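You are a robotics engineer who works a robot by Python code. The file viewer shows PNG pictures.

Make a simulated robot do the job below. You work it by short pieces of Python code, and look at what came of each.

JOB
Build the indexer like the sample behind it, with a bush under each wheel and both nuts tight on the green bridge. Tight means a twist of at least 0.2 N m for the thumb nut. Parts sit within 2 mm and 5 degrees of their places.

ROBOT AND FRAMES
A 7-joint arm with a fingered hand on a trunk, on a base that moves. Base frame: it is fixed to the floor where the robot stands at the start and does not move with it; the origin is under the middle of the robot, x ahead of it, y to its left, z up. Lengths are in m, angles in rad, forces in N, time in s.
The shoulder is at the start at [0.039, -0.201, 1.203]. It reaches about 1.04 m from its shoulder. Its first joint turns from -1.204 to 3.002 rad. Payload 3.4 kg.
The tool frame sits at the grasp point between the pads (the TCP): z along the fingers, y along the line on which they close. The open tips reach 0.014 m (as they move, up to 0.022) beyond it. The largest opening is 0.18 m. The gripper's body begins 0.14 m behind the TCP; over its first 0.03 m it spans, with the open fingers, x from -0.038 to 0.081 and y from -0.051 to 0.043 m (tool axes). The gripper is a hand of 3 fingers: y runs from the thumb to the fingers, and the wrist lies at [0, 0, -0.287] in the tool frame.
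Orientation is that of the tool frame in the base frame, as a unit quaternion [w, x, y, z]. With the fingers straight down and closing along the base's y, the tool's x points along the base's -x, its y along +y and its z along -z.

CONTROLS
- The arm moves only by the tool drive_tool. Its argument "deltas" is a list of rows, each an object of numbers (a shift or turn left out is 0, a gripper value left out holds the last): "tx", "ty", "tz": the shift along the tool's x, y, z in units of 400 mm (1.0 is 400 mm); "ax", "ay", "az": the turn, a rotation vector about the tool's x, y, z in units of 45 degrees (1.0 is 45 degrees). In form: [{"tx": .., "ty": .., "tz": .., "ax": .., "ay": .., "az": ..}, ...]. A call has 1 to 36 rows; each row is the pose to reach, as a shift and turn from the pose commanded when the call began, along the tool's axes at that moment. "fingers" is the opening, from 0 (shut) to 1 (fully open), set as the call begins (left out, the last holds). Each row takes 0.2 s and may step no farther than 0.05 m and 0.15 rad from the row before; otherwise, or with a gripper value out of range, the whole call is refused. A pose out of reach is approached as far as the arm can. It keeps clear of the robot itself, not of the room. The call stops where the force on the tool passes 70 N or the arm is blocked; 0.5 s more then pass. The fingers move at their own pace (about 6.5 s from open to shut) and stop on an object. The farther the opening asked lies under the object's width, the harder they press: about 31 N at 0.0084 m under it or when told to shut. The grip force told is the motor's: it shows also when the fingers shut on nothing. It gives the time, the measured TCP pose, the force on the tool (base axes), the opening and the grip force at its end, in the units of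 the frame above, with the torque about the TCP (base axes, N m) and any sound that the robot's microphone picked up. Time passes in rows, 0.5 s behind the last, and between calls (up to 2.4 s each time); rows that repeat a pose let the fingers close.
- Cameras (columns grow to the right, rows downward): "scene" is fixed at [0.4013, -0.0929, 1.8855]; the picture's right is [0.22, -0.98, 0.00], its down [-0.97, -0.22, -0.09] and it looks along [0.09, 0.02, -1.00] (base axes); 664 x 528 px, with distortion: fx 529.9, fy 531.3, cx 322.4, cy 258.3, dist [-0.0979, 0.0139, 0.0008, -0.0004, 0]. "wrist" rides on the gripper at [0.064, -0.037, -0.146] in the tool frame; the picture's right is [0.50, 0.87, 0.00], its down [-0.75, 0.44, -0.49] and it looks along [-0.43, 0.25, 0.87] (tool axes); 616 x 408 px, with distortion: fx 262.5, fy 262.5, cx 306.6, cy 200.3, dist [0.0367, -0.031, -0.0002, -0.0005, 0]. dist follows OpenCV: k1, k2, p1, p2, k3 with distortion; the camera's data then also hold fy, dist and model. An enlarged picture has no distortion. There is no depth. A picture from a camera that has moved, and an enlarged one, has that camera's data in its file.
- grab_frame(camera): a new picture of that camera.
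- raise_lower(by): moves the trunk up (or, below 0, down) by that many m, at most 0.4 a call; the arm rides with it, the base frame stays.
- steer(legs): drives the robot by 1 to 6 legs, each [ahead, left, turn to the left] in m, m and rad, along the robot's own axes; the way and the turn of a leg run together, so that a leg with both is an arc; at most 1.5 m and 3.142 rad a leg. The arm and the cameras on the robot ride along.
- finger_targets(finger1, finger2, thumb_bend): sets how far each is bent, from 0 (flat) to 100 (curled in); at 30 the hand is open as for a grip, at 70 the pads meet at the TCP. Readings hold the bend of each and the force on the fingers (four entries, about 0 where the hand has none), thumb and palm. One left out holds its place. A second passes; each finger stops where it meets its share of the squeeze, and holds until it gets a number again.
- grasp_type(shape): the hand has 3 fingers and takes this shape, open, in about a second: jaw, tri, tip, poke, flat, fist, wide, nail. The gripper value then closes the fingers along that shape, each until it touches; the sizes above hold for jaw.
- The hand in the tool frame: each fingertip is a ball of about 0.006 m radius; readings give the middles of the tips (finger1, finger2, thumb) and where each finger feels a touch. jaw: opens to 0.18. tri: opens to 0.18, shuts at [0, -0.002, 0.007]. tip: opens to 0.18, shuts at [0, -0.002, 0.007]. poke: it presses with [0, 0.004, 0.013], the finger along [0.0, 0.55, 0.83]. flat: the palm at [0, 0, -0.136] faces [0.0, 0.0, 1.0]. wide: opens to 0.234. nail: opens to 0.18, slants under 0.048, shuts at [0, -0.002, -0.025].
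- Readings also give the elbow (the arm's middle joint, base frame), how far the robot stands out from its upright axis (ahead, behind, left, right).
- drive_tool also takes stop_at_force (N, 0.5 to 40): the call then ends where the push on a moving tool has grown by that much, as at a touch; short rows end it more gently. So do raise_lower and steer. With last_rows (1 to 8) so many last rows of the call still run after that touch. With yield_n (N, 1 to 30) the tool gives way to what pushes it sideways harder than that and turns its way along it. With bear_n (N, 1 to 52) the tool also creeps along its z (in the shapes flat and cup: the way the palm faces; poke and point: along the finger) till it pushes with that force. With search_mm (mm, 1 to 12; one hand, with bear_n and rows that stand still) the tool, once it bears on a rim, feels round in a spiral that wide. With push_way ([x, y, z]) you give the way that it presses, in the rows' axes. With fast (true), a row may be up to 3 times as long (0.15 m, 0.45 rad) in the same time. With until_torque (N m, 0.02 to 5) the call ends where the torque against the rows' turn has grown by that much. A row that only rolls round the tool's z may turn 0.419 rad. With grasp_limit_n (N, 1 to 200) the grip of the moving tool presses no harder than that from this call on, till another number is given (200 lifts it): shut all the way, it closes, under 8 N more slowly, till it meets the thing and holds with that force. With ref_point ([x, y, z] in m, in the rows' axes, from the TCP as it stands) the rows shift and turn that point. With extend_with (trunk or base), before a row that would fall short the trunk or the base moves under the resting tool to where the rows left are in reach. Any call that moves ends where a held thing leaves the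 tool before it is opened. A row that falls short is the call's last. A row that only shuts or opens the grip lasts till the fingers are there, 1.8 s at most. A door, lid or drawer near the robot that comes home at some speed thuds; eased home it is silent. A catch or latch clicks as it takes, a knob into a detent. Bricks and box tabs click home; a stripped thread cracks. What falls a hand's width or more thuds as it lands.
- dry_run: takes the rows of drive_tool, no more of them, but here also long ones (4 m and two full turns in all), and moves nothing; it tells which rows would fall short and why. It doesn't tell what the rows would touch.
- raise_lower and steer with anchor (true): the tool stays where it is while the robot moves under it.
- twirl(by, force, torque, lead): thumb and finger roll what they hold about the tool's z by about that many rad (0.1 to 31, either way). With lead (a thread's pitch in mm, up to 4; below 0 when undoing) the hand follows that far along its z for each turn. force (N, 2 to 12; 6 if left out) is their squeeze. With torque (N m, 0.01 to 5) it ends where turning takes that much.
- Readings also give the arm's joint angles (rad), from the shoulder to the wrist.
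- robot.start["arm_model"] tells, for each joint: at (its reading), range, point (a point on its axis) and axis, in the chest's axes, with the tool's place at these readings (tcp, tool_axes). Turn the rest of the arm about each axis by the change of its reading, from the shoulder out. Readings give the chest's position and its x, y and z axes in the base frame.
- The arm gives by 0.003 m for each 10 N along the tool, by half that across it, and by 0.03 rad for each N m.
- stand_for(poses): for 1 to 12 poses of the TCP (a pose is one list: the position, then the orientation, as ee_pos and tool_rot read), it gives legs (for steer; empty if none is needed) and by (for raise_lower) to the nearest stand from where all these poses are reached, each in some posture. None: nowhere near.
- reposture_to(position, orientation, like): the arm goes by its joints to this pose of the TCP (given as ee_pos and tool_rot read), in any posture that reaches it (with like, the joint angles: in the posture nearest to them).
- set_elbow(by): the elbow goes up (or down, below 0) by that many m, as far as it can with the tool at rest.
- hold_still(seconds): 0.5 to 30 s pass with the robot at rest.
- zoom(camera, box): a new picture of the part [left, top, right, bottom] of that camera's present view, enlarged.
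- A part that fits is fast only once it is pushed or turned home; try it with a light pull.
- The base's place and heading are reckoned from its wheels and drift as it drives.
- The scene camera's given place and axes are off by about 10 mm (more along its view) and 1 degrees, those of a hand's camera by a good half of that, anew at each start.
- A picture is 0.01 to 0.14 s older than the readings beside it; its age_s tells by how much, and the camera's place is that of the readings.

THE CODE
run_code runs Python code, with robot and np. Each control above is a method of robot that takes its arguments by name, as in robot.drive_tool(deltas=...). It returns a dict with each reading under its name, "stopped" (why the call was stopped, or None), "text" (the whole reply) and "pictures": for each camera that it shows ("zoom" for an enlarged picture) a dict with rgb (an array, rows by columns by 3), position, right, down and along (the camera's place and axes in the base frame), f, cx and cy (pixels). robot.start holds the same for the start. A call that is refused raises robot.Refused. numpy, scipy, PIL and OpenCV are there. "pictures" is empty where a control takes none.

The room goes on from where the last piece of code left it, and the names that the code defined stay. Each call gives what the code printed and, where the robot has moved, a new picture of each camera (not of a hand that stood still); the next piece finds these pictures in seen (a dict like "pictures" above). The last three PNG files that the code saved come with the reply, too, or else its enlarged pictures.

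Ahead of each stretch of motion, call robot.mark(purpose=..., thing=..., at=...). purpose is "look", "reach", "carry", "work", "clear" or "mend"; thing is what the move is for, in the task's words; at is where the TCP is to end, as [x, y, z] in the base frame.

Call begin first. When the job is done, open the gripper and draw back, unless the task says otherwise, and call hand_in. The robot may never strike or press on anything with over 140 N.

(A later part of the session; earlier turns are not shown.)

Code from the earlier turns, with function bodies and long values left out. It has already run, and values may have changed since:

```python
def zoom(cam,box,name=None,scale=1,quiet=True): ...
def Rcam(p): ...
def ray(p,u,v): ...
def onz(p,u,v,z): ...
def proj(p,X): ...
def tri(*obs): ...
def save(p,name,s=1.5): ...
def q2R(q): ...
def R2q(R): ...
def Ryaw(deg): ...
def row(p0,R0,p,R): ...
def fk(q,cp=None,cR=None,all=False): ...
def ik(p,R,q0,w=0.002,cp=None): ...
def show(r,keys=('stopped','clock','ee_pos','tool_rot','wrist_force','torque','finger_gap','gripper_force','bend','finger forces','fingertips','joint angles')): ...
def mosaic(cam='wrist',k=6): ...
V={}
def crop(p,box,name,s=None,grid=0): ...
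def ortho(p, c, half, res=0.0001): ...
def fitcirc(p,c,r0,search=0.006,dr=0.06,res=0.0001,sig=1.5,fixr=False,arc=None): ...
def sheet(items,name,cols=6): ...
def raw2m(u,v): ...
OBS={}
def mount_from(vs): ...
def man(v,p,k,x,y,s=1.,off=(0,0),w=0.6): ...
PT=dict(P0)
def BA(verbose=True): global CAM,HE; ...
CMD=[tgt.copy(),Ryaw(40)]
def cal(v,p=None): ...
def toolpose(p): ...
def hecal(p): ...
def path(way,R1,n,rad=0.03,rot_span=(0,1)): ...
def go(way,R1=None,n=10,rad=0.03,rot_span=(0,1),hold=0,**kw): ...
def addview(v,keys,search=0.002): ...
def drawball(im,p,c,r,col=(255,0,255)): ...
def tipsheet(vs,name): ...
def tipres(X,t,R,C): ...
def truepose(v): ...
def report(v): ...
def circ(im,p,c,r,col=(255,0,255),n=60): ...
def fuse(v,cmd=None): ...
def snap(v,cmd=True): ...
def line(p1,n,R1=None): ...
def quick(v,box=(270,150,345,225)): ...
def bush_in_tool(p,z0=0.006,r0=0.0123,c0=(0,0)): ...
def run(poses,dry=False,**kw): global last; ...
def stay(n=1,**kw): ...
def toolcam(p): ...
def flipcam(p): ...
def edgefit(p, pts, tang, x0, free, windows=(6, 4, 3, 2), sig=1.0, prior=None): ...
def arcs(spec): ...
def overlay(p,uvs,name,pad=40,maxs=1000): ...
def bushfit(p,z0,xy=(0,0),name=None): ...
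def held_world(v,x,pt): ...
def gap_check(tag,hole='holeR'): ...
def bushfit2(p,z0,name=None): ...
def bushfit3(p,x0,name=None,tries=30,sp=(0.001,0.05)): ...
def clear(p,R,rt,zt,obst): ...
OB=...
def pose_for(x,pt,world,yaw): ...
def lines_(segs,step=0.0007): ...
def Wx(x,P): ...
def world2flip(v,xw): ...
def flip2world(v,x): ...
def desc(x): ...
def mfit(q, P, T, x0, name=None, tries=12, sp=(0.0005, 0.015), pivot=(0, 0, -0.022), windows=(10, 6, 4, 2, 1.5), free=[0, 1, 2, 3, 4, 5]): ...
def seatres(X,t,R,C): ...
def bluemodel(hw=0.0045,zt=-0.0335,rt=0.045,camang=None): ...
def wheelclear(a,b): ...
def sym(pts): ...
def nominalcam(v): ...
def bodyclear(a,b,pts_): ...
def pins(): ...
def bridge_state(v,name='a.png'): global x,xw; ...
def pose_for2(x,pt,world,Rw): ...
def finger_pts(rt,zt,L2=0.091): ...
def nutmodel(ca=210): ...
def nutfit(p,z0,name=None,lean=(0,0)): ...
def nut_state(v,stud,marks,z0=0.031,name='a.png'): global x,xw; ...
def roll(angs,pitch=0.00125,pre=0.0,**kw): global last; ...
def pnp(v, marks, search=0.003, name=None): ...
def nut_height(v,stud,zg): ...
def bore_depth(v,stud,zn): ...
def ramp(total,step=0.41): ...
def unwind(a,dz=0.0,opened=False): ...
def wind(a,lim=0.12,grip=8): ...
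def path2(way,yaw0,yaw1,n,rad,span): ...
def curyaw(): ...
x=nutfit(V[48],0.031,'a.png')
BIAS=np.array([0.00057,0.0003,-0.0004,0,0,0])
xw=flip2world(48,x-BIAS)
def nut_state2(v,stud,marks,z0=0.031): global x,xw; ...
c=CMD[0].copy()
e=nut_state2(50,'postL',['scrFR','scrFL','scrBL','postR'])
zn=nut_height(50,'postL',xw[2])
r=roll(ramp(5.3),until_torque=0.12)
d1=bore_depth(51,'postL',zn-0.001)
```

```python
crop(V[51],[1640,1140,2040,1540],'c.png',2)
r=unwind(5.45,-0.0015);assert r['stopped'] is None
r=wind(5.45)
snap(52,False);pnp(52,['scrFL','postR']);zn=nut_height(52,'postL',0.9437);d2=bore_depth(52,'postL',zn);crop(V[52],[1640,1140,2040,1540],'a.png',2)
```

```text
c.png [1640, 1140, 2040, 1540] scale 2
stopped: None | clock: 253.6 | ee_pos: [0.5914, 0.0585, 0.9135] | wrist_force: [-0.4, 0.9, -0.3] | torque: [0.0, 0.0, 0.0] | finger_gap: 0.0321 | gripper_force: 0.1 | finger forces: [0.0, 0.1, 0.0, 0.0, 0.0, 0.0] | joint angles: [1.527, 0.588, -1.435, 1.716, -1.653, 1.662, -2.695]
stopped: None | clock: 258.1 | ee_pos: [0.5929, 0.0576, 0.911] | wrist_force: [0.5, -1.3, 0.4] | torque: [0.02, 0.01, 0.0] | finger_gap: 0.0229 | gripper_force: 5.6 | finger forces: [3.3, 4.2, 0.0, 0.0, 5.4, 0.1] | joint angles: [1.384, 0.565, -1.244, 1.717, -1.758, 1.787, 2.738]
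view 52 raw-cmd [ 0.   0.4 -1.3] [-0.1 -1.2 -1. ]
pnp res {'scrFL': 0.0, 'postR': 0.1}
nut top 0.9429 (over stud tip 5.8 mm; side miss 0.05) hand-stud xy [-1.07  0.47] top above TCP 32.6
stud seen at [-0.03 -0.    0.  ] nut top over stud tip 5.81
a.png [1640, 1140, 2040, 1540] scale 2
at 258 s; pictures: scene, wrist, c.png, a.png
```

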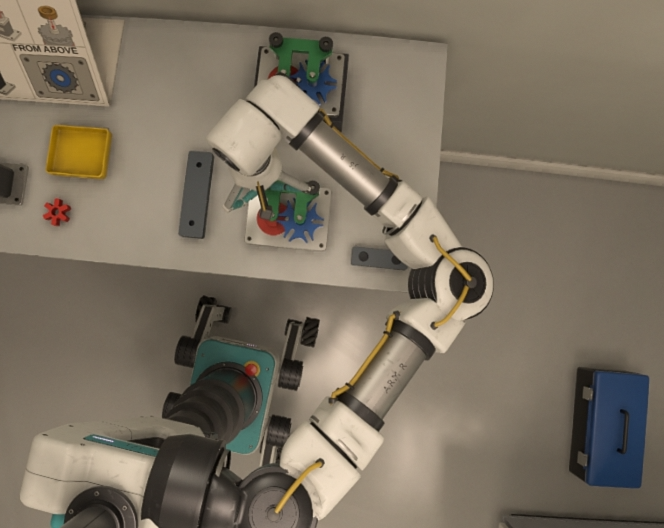

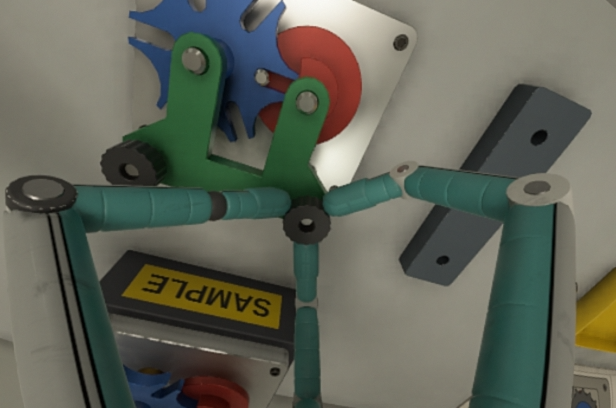

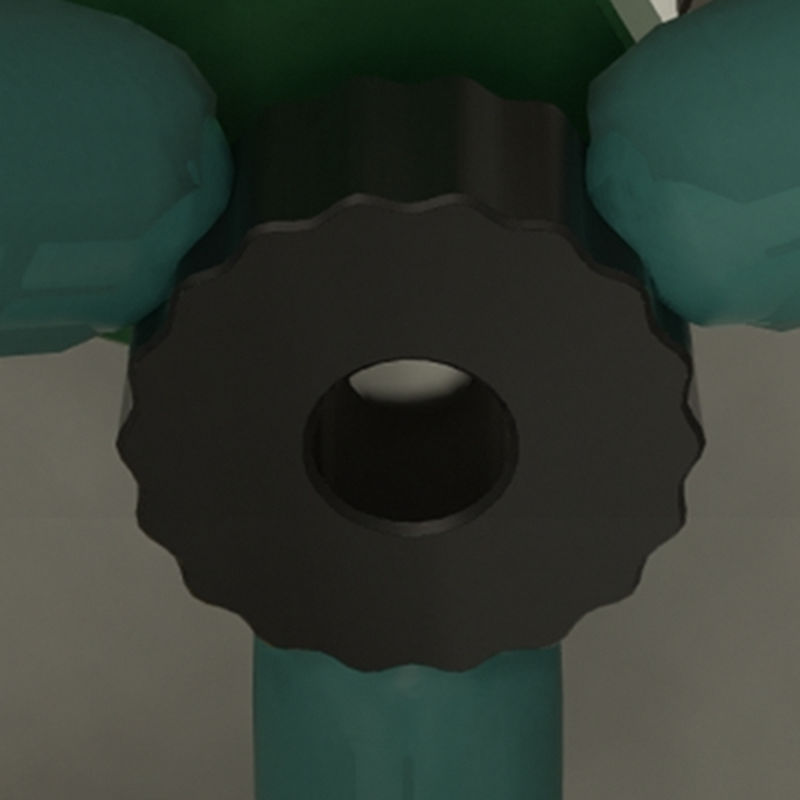

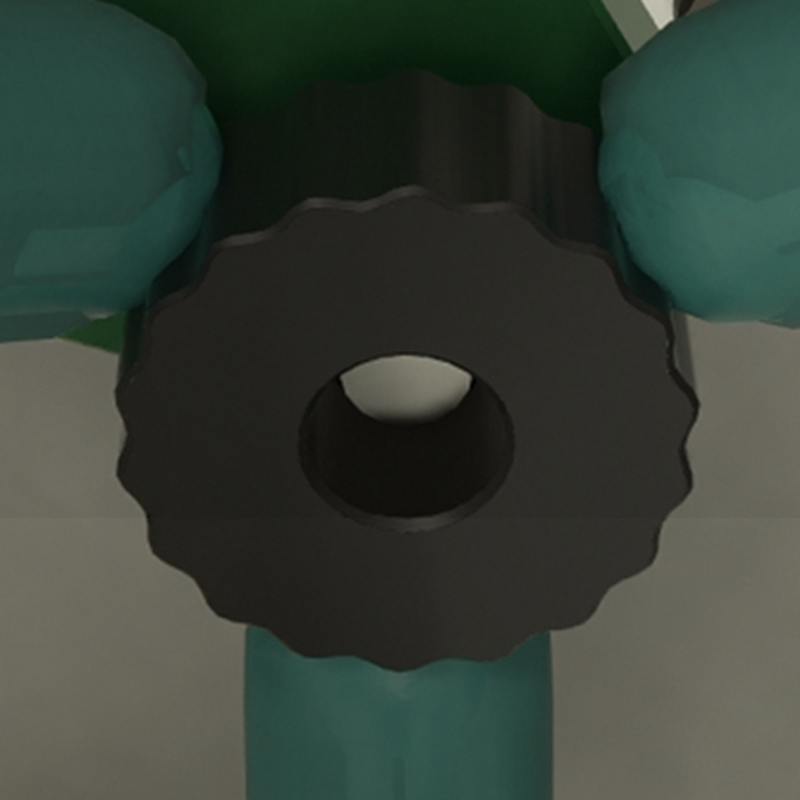

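```python
for k in range(2):
    r=unwind(5.45,-0.001 if k==0 else 0.0);assert r['stopped'] is None
    r=wind(5.45);assert r['stopped'] is None
r=unwind(5.5)
angs=[0.0,0.0,0.2,0.6,1.0,1.4,1.8,2.2,2.6,3.0,3.35,3.65,3.9,4.1,4.27,4.4]+list(np.arange(4.5,5.46,0.06))
r=roll(angs,fingers=0.0,grasp_limit_n=20,until_torque=0.32);print(r['text'])
snap(53,False);pnp(53,['scrFL','postR']);zn=nut_height(53,'postL',0.940);bore_depth(53,'postL',zn);crop(V[53],[1640,1140,2040,1540],'a.png',2)
```

```text
stopped: None | clock: 262.5 | ee_pos: [0.5925, 0.0575, 0.9106] | wrist_force: [-0.4, -0.2, 0.0] | torque: [-0.01, 0.03, 0.01] | finger_gap: 0.0317 | gripper_force: 0.0 | finger forces: [0.0, 0.0, 0.0, 0.1, 0.0, 0.1] | joint angles: [1.529, 0.59, -1.438, 1.714, -1.651, 1.66, -2.695]
stopped: None | clock: 266.9 | ee_pos: [0.5939, 0.0582, 0.9101] | wrist_force: [0.3, -2.1, 0.1] | torque: [0.03, 0.04, 0.0] | finger_gap: 0.0223 | gripper_force: 8.6 | finger forces: [4.8, 6.2, 0.1, 0.0, 6.3, 0.0] | joint angles: [1.382, 0.567, -1.244, 1.719, -1.758, 1.784, 2.738]
stopped: None | clock: 271.4 | ee_pos: [0.5926, 0.0584, 0.9108] | wrist_force: [-0.6, -0.5, 0.4] | torque: [0.01, 0.03, -0.02] | finger_gap: 0.0319 | gripper_force: 0.1 | finger forces: [0.0, 0.0, 0.0, 0.1, 0.0, 0.0] | joint angles: [1.538, 0.586, -1.45, 1.714, -1.648, 1.653, -2.697]
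stopped: None | clock: 275.8 | ee_pos: [0.5934, 0.0588, 0.9089] | wrist_force: [1.9, -0.5, -0.1] | torque: [0.01, 0.01, 0.0] | finger_gap: 0.0222 | gripper_force: 5.7 | finger forces: [3.8, 5.2, 0.1, 0.0, 4.1, 0.1] | joint angles: [1.379, 0.567, -1.241, 1.721, -1.761, 1.787, 2.733]
stopped: None | clock: 280.2 | ee_pos: [0.5918, 0.0578, 0.9092] | wrist_force: [-0.4, 0.1, 0.1] | torque: [0.05, 0.01, 0.01] | finger_gap: 0.032 | gripper_force: 0.1 | finger forces: [0.1, 0.1, 0.0, 0.1, 0.0, 0.0] | joint angles: [1.531, 0.595, -1.449, 1.721, -1.648, 1.646, -2.747]
stopped: stopped in row 25: the torque grew by the amount asked; the commanded pose is now the measured one | clock: 287.8 | ee_pos: [0.5935, 0.0566, 0.9087] | wrist_force: [0.1, -1.1, -0.4] | torque: [0.03, 0.04, 0.31] | finger_gap: 0.0213 | gripper_force: 20.3 | finger forces: [19.3, 19.7, 0.0, 0.1, 16.2, 0.1] | joint angles: [1.407, 0.576, -1.283, 1.71, -1.737, 1.756, 2.121]
clock: 287.8
ee_pos: [0.5935, 0.0566, 0.9087]
tool_rot: [-0.002, -0.266, 0.964, 0.004]
wrist_force: [0.1, -1.1, -0.4]
torque: [0.03, 0.04, 0.31]
finger_gap: 0.0213
gripper_force: 20.3
shape: nail
bend: [71.0, 71.0, 48.0]
finger forces: [19.3, 19.7, 0.0, 0.1, 16.2, 0.1]
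fingertips: [[0.0139, 0.008, -0.026], [-0.0137, 0.009, -0.0258], [0.0002, -0.0154, -0.0275]]
touch: [[0.011, 0.0069, -0.026], [-0.0108, 0.0082, -0.0264], [0.0, -0.0105, -0.0272]]
joint angles: [1.407, 0.576, -1.283, 1.71, -1.737, 1.756, 2.121]
elbow: [0.4614, -0.2645, 1.1372]
joints allow a turn about the tool's z of: [0.873, -5.061]
trunk travel left (down, up): [-0.312, 0.231]
robot x, y, heading: [0.088, 0.1179, -0.002]
stands out: [0.616, 0.27, 0.254, 0.467]
chest position: [0.1124, 0.116, 1.2044]
chest axes: [[0.9978, -0.0024, -0.066], [0.0026, 1.0, 0.0037], [0.066, -0.0039, 0.9978]]
stopped in row 25: the torque grew by the amount asked; the commanded pose is now the measured one
view 53 raw-cmd [ 0.3 -1.4 -1. ] [ 0.5 -2.2  0. ]
pnp res {'scrFL': 0.1, 'postR': 0.0}
nut top 0.9400 (over stud tip 2.9 mm; side miss 0.49) hand-stud xy [ 0.08 -1.06] top above TCP 32.6
stud seen at [0.13 0.1  0.  ] nut top over stud tip 2.73
a.png [1640, 1140, 2040, 1540] scale 2
at 288 s; pictures: scene, wrist, a.png
```

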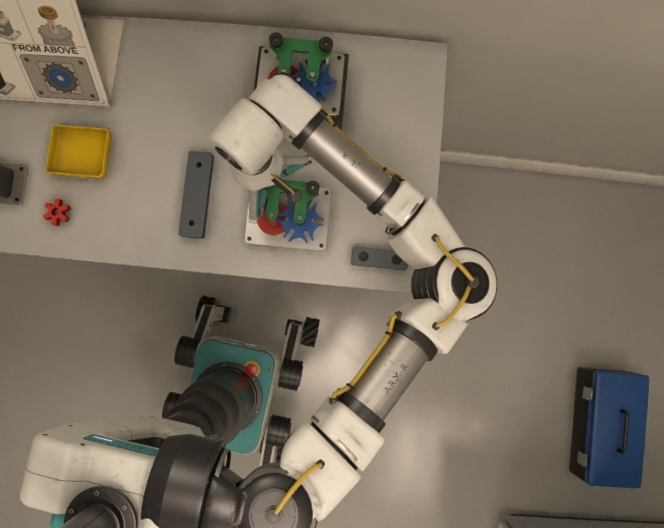

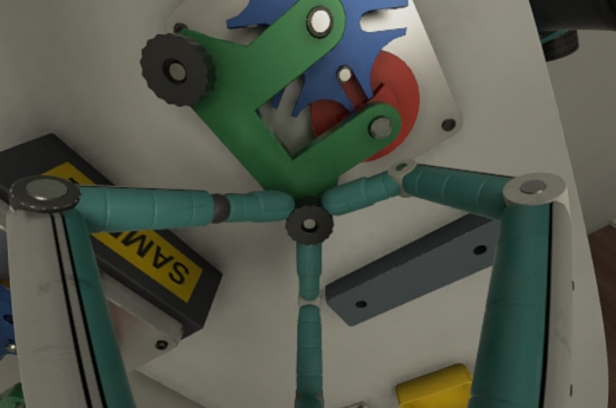

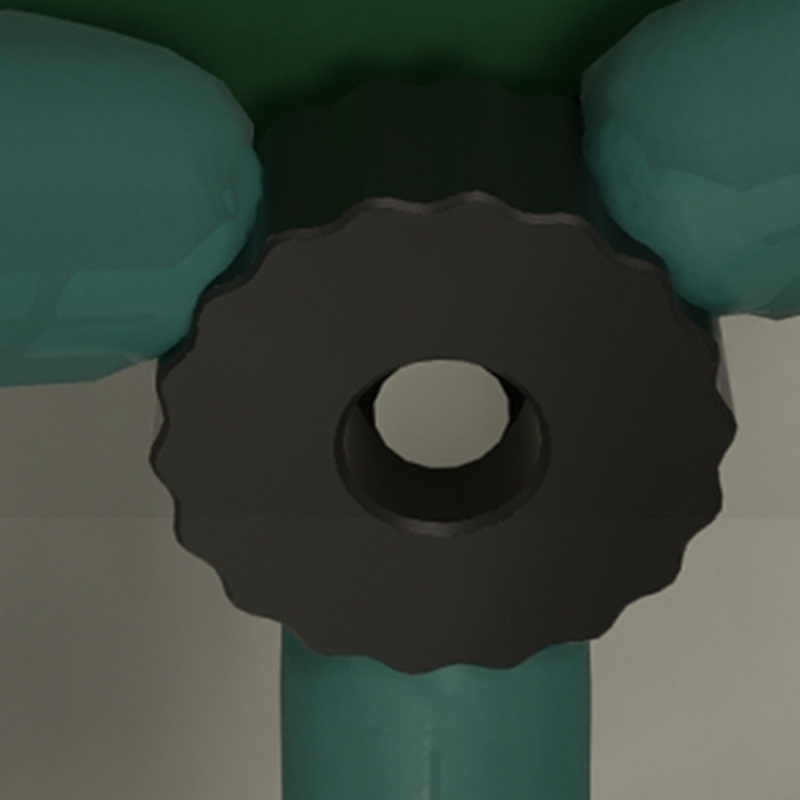

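```python
print(CMD)
c=CMD[0].copy()
print(go([[c[0],c[1],0.97],[0.52,-0.2,1.0]],n=18,dry=True))
```

```text
[array([0.593 , 0.0588, 0.9087]), array([[-0.8585, -0.5128, -0.006 ],
       [-0.5128,  0.8585,  0.0066],
       [ 0.0017,  0.0088, -1.    ]])]
every row is in reach
fingertips at the last pose, as now bent (base frame): [[0.504, -0.201, 1.026], [0.527, -0.186, 1.026], [0.527, -0.214, 1.027]]
at 288 s; pictures: scene, wrist
```

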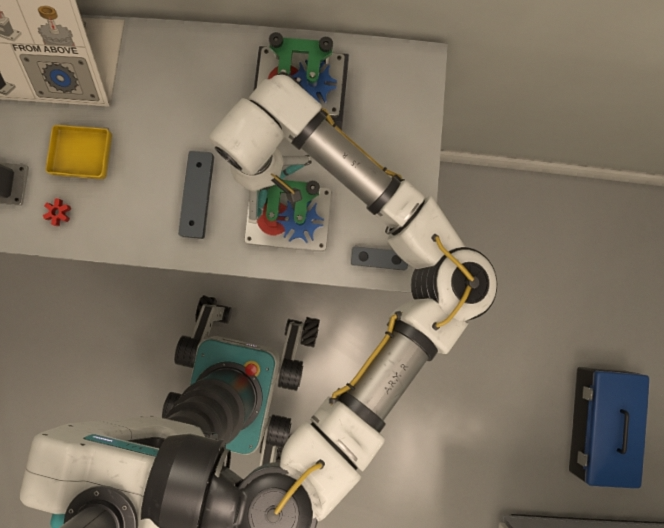

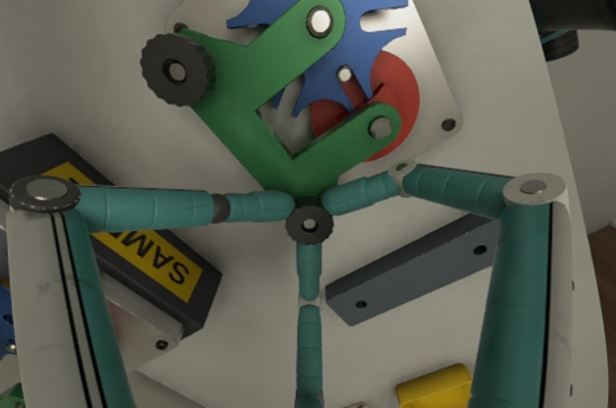

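```python
robot.mark(purpose='clear', thing='thumb nut', at=[0.52,-0.2,1.0])
r=stay(2,fingers=0.22)
c=CMD[0].copy()
r=go([[c[0],c[1],0.97],[0.52,-0.2,1.0]],n=18)
```

```text
stopped: None | clock: 289.1 | ee_pos: [0.5933, 0.0567, 0.9087] | tool_rot: [-0.001, -0.263, 0.965, 0.003] | wrist_force: [-1.1, 0.3, -1.1] | torque: [0.02, -0.01, 0.02] | finger_gap: 0.0398 | gripper_force: 0.1 | bend: [66.0, 66.0, 48.0] | finger forces: [0.1, 0.0, 0.0, 0.0, 0.0, 0.0] | fingertips: [[0.0231, 0.0131, -0.0257], [-0.0231, 0.0129, -0.0246], [0.0002, -0.0263, -0.0256]] | joint angles: [1.407, 0.576, -1.283, 1.712, -1.737, 1.756, 2.128]
  extra {'mean force': [0.73, -0.03, 0.23]}
stopped: None | clock: 293.1 | ee_pos: [0.5198, -0.2005, 1.0006] | tool_rot: [-0.001, -0.264, 0.964, 0.003] | wrist_force: [-1.3, 1.1, -0.5] | torque: [0.0, 0.0, 0.01] | finger_gap: 0.0398 | gripper_force: 0.0 | bend: [66.0, 66.0, 48.0] | finger forces: [0.1, 0.1, 0.0, 0.0, 0.0, 0.0] | fingertips: [[0.0231, 0.0131, -0.0257], [-0.0231, 0.0129, -0.0246], [0.0002, -0.0263, -0.0256]] | joint angles: [1.559, 1.26, -1.246, 1.943, -1.497, 1.815, 1.723]
at 293 s; pictures: scene, wrist
```

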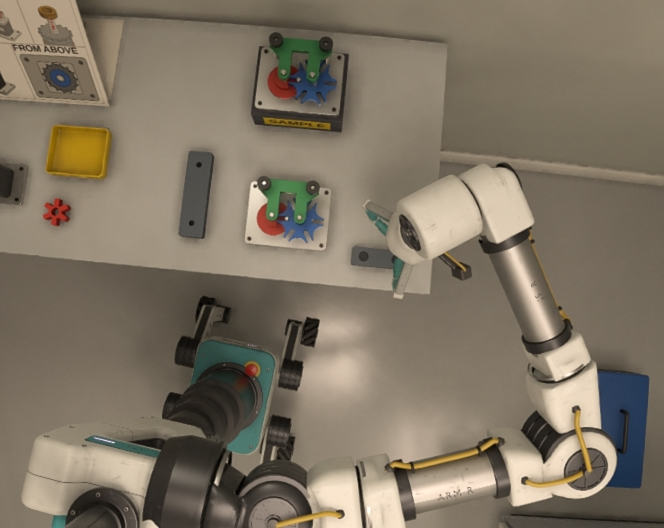

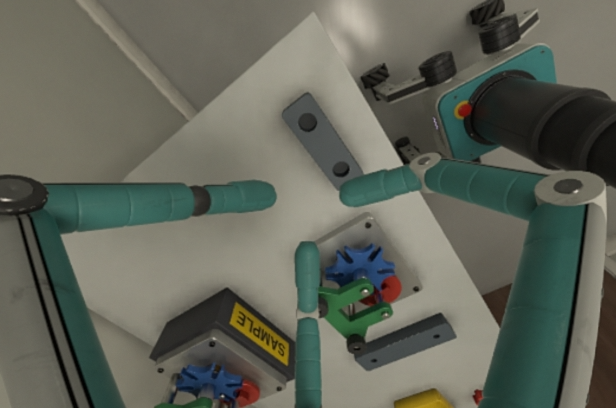

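```python
save(zoom('scene',[235,165,345,253]),'a.png')
save(zoom('scene',[245,28,355,116]),'b.png')
save(zoom('wrist',[290,220,450,370]),'c.png')
```

```text
at 293 s; pictures: a.png, b.png, c.png
```

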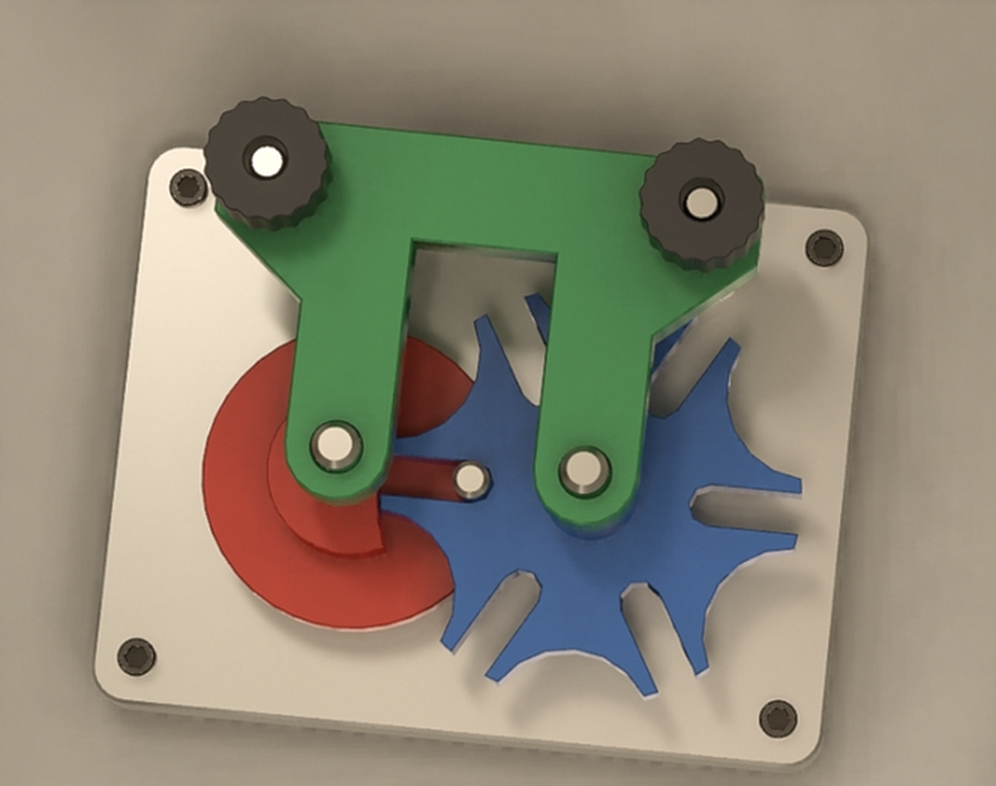

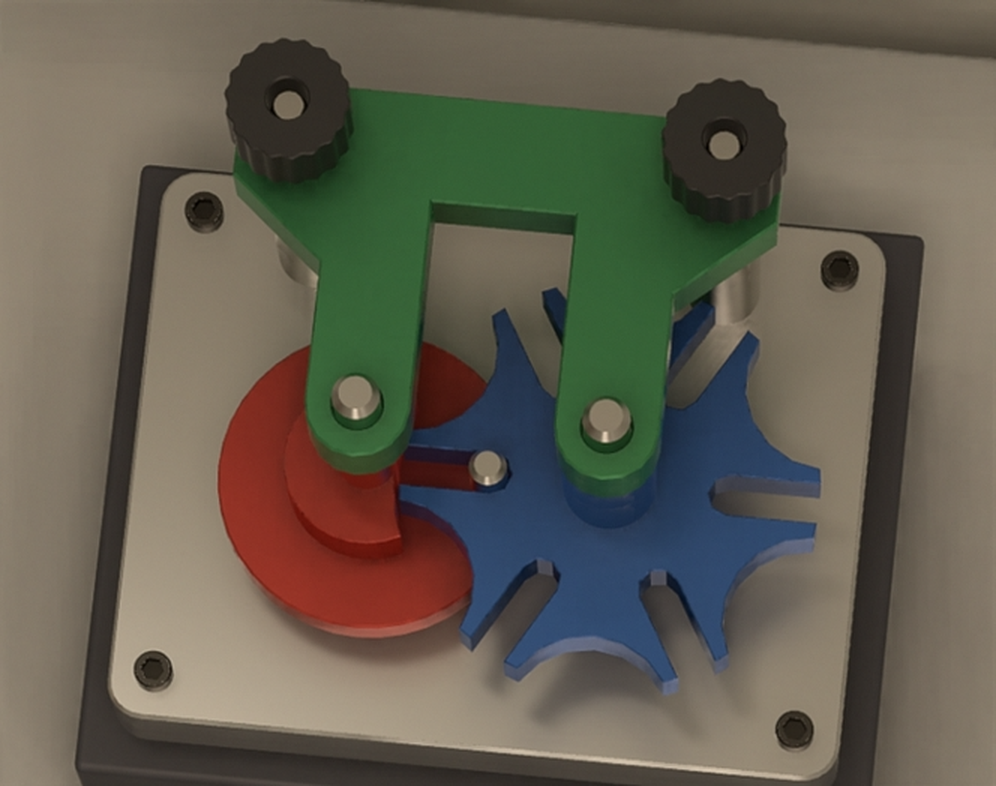

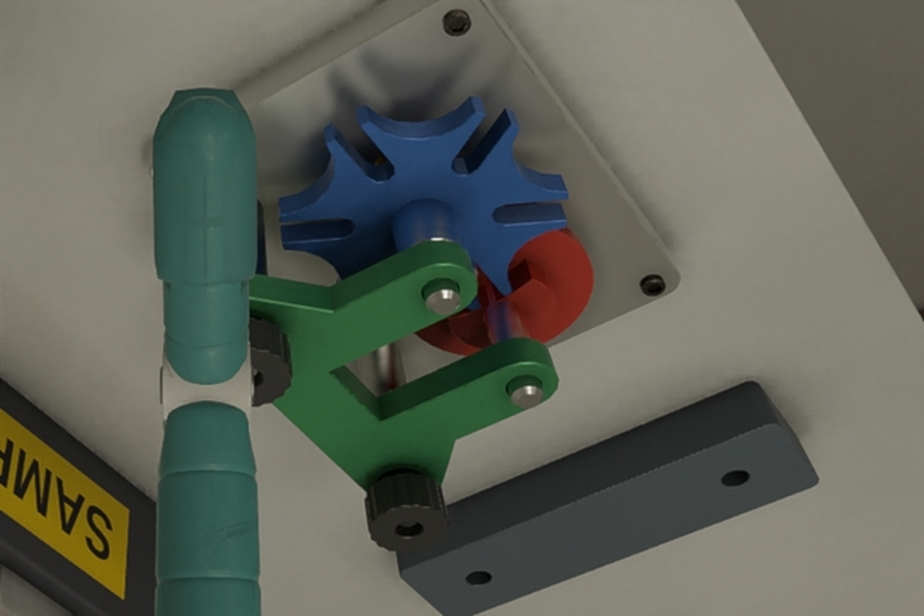

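Request:
hand_in()

```text
Handed in.
```

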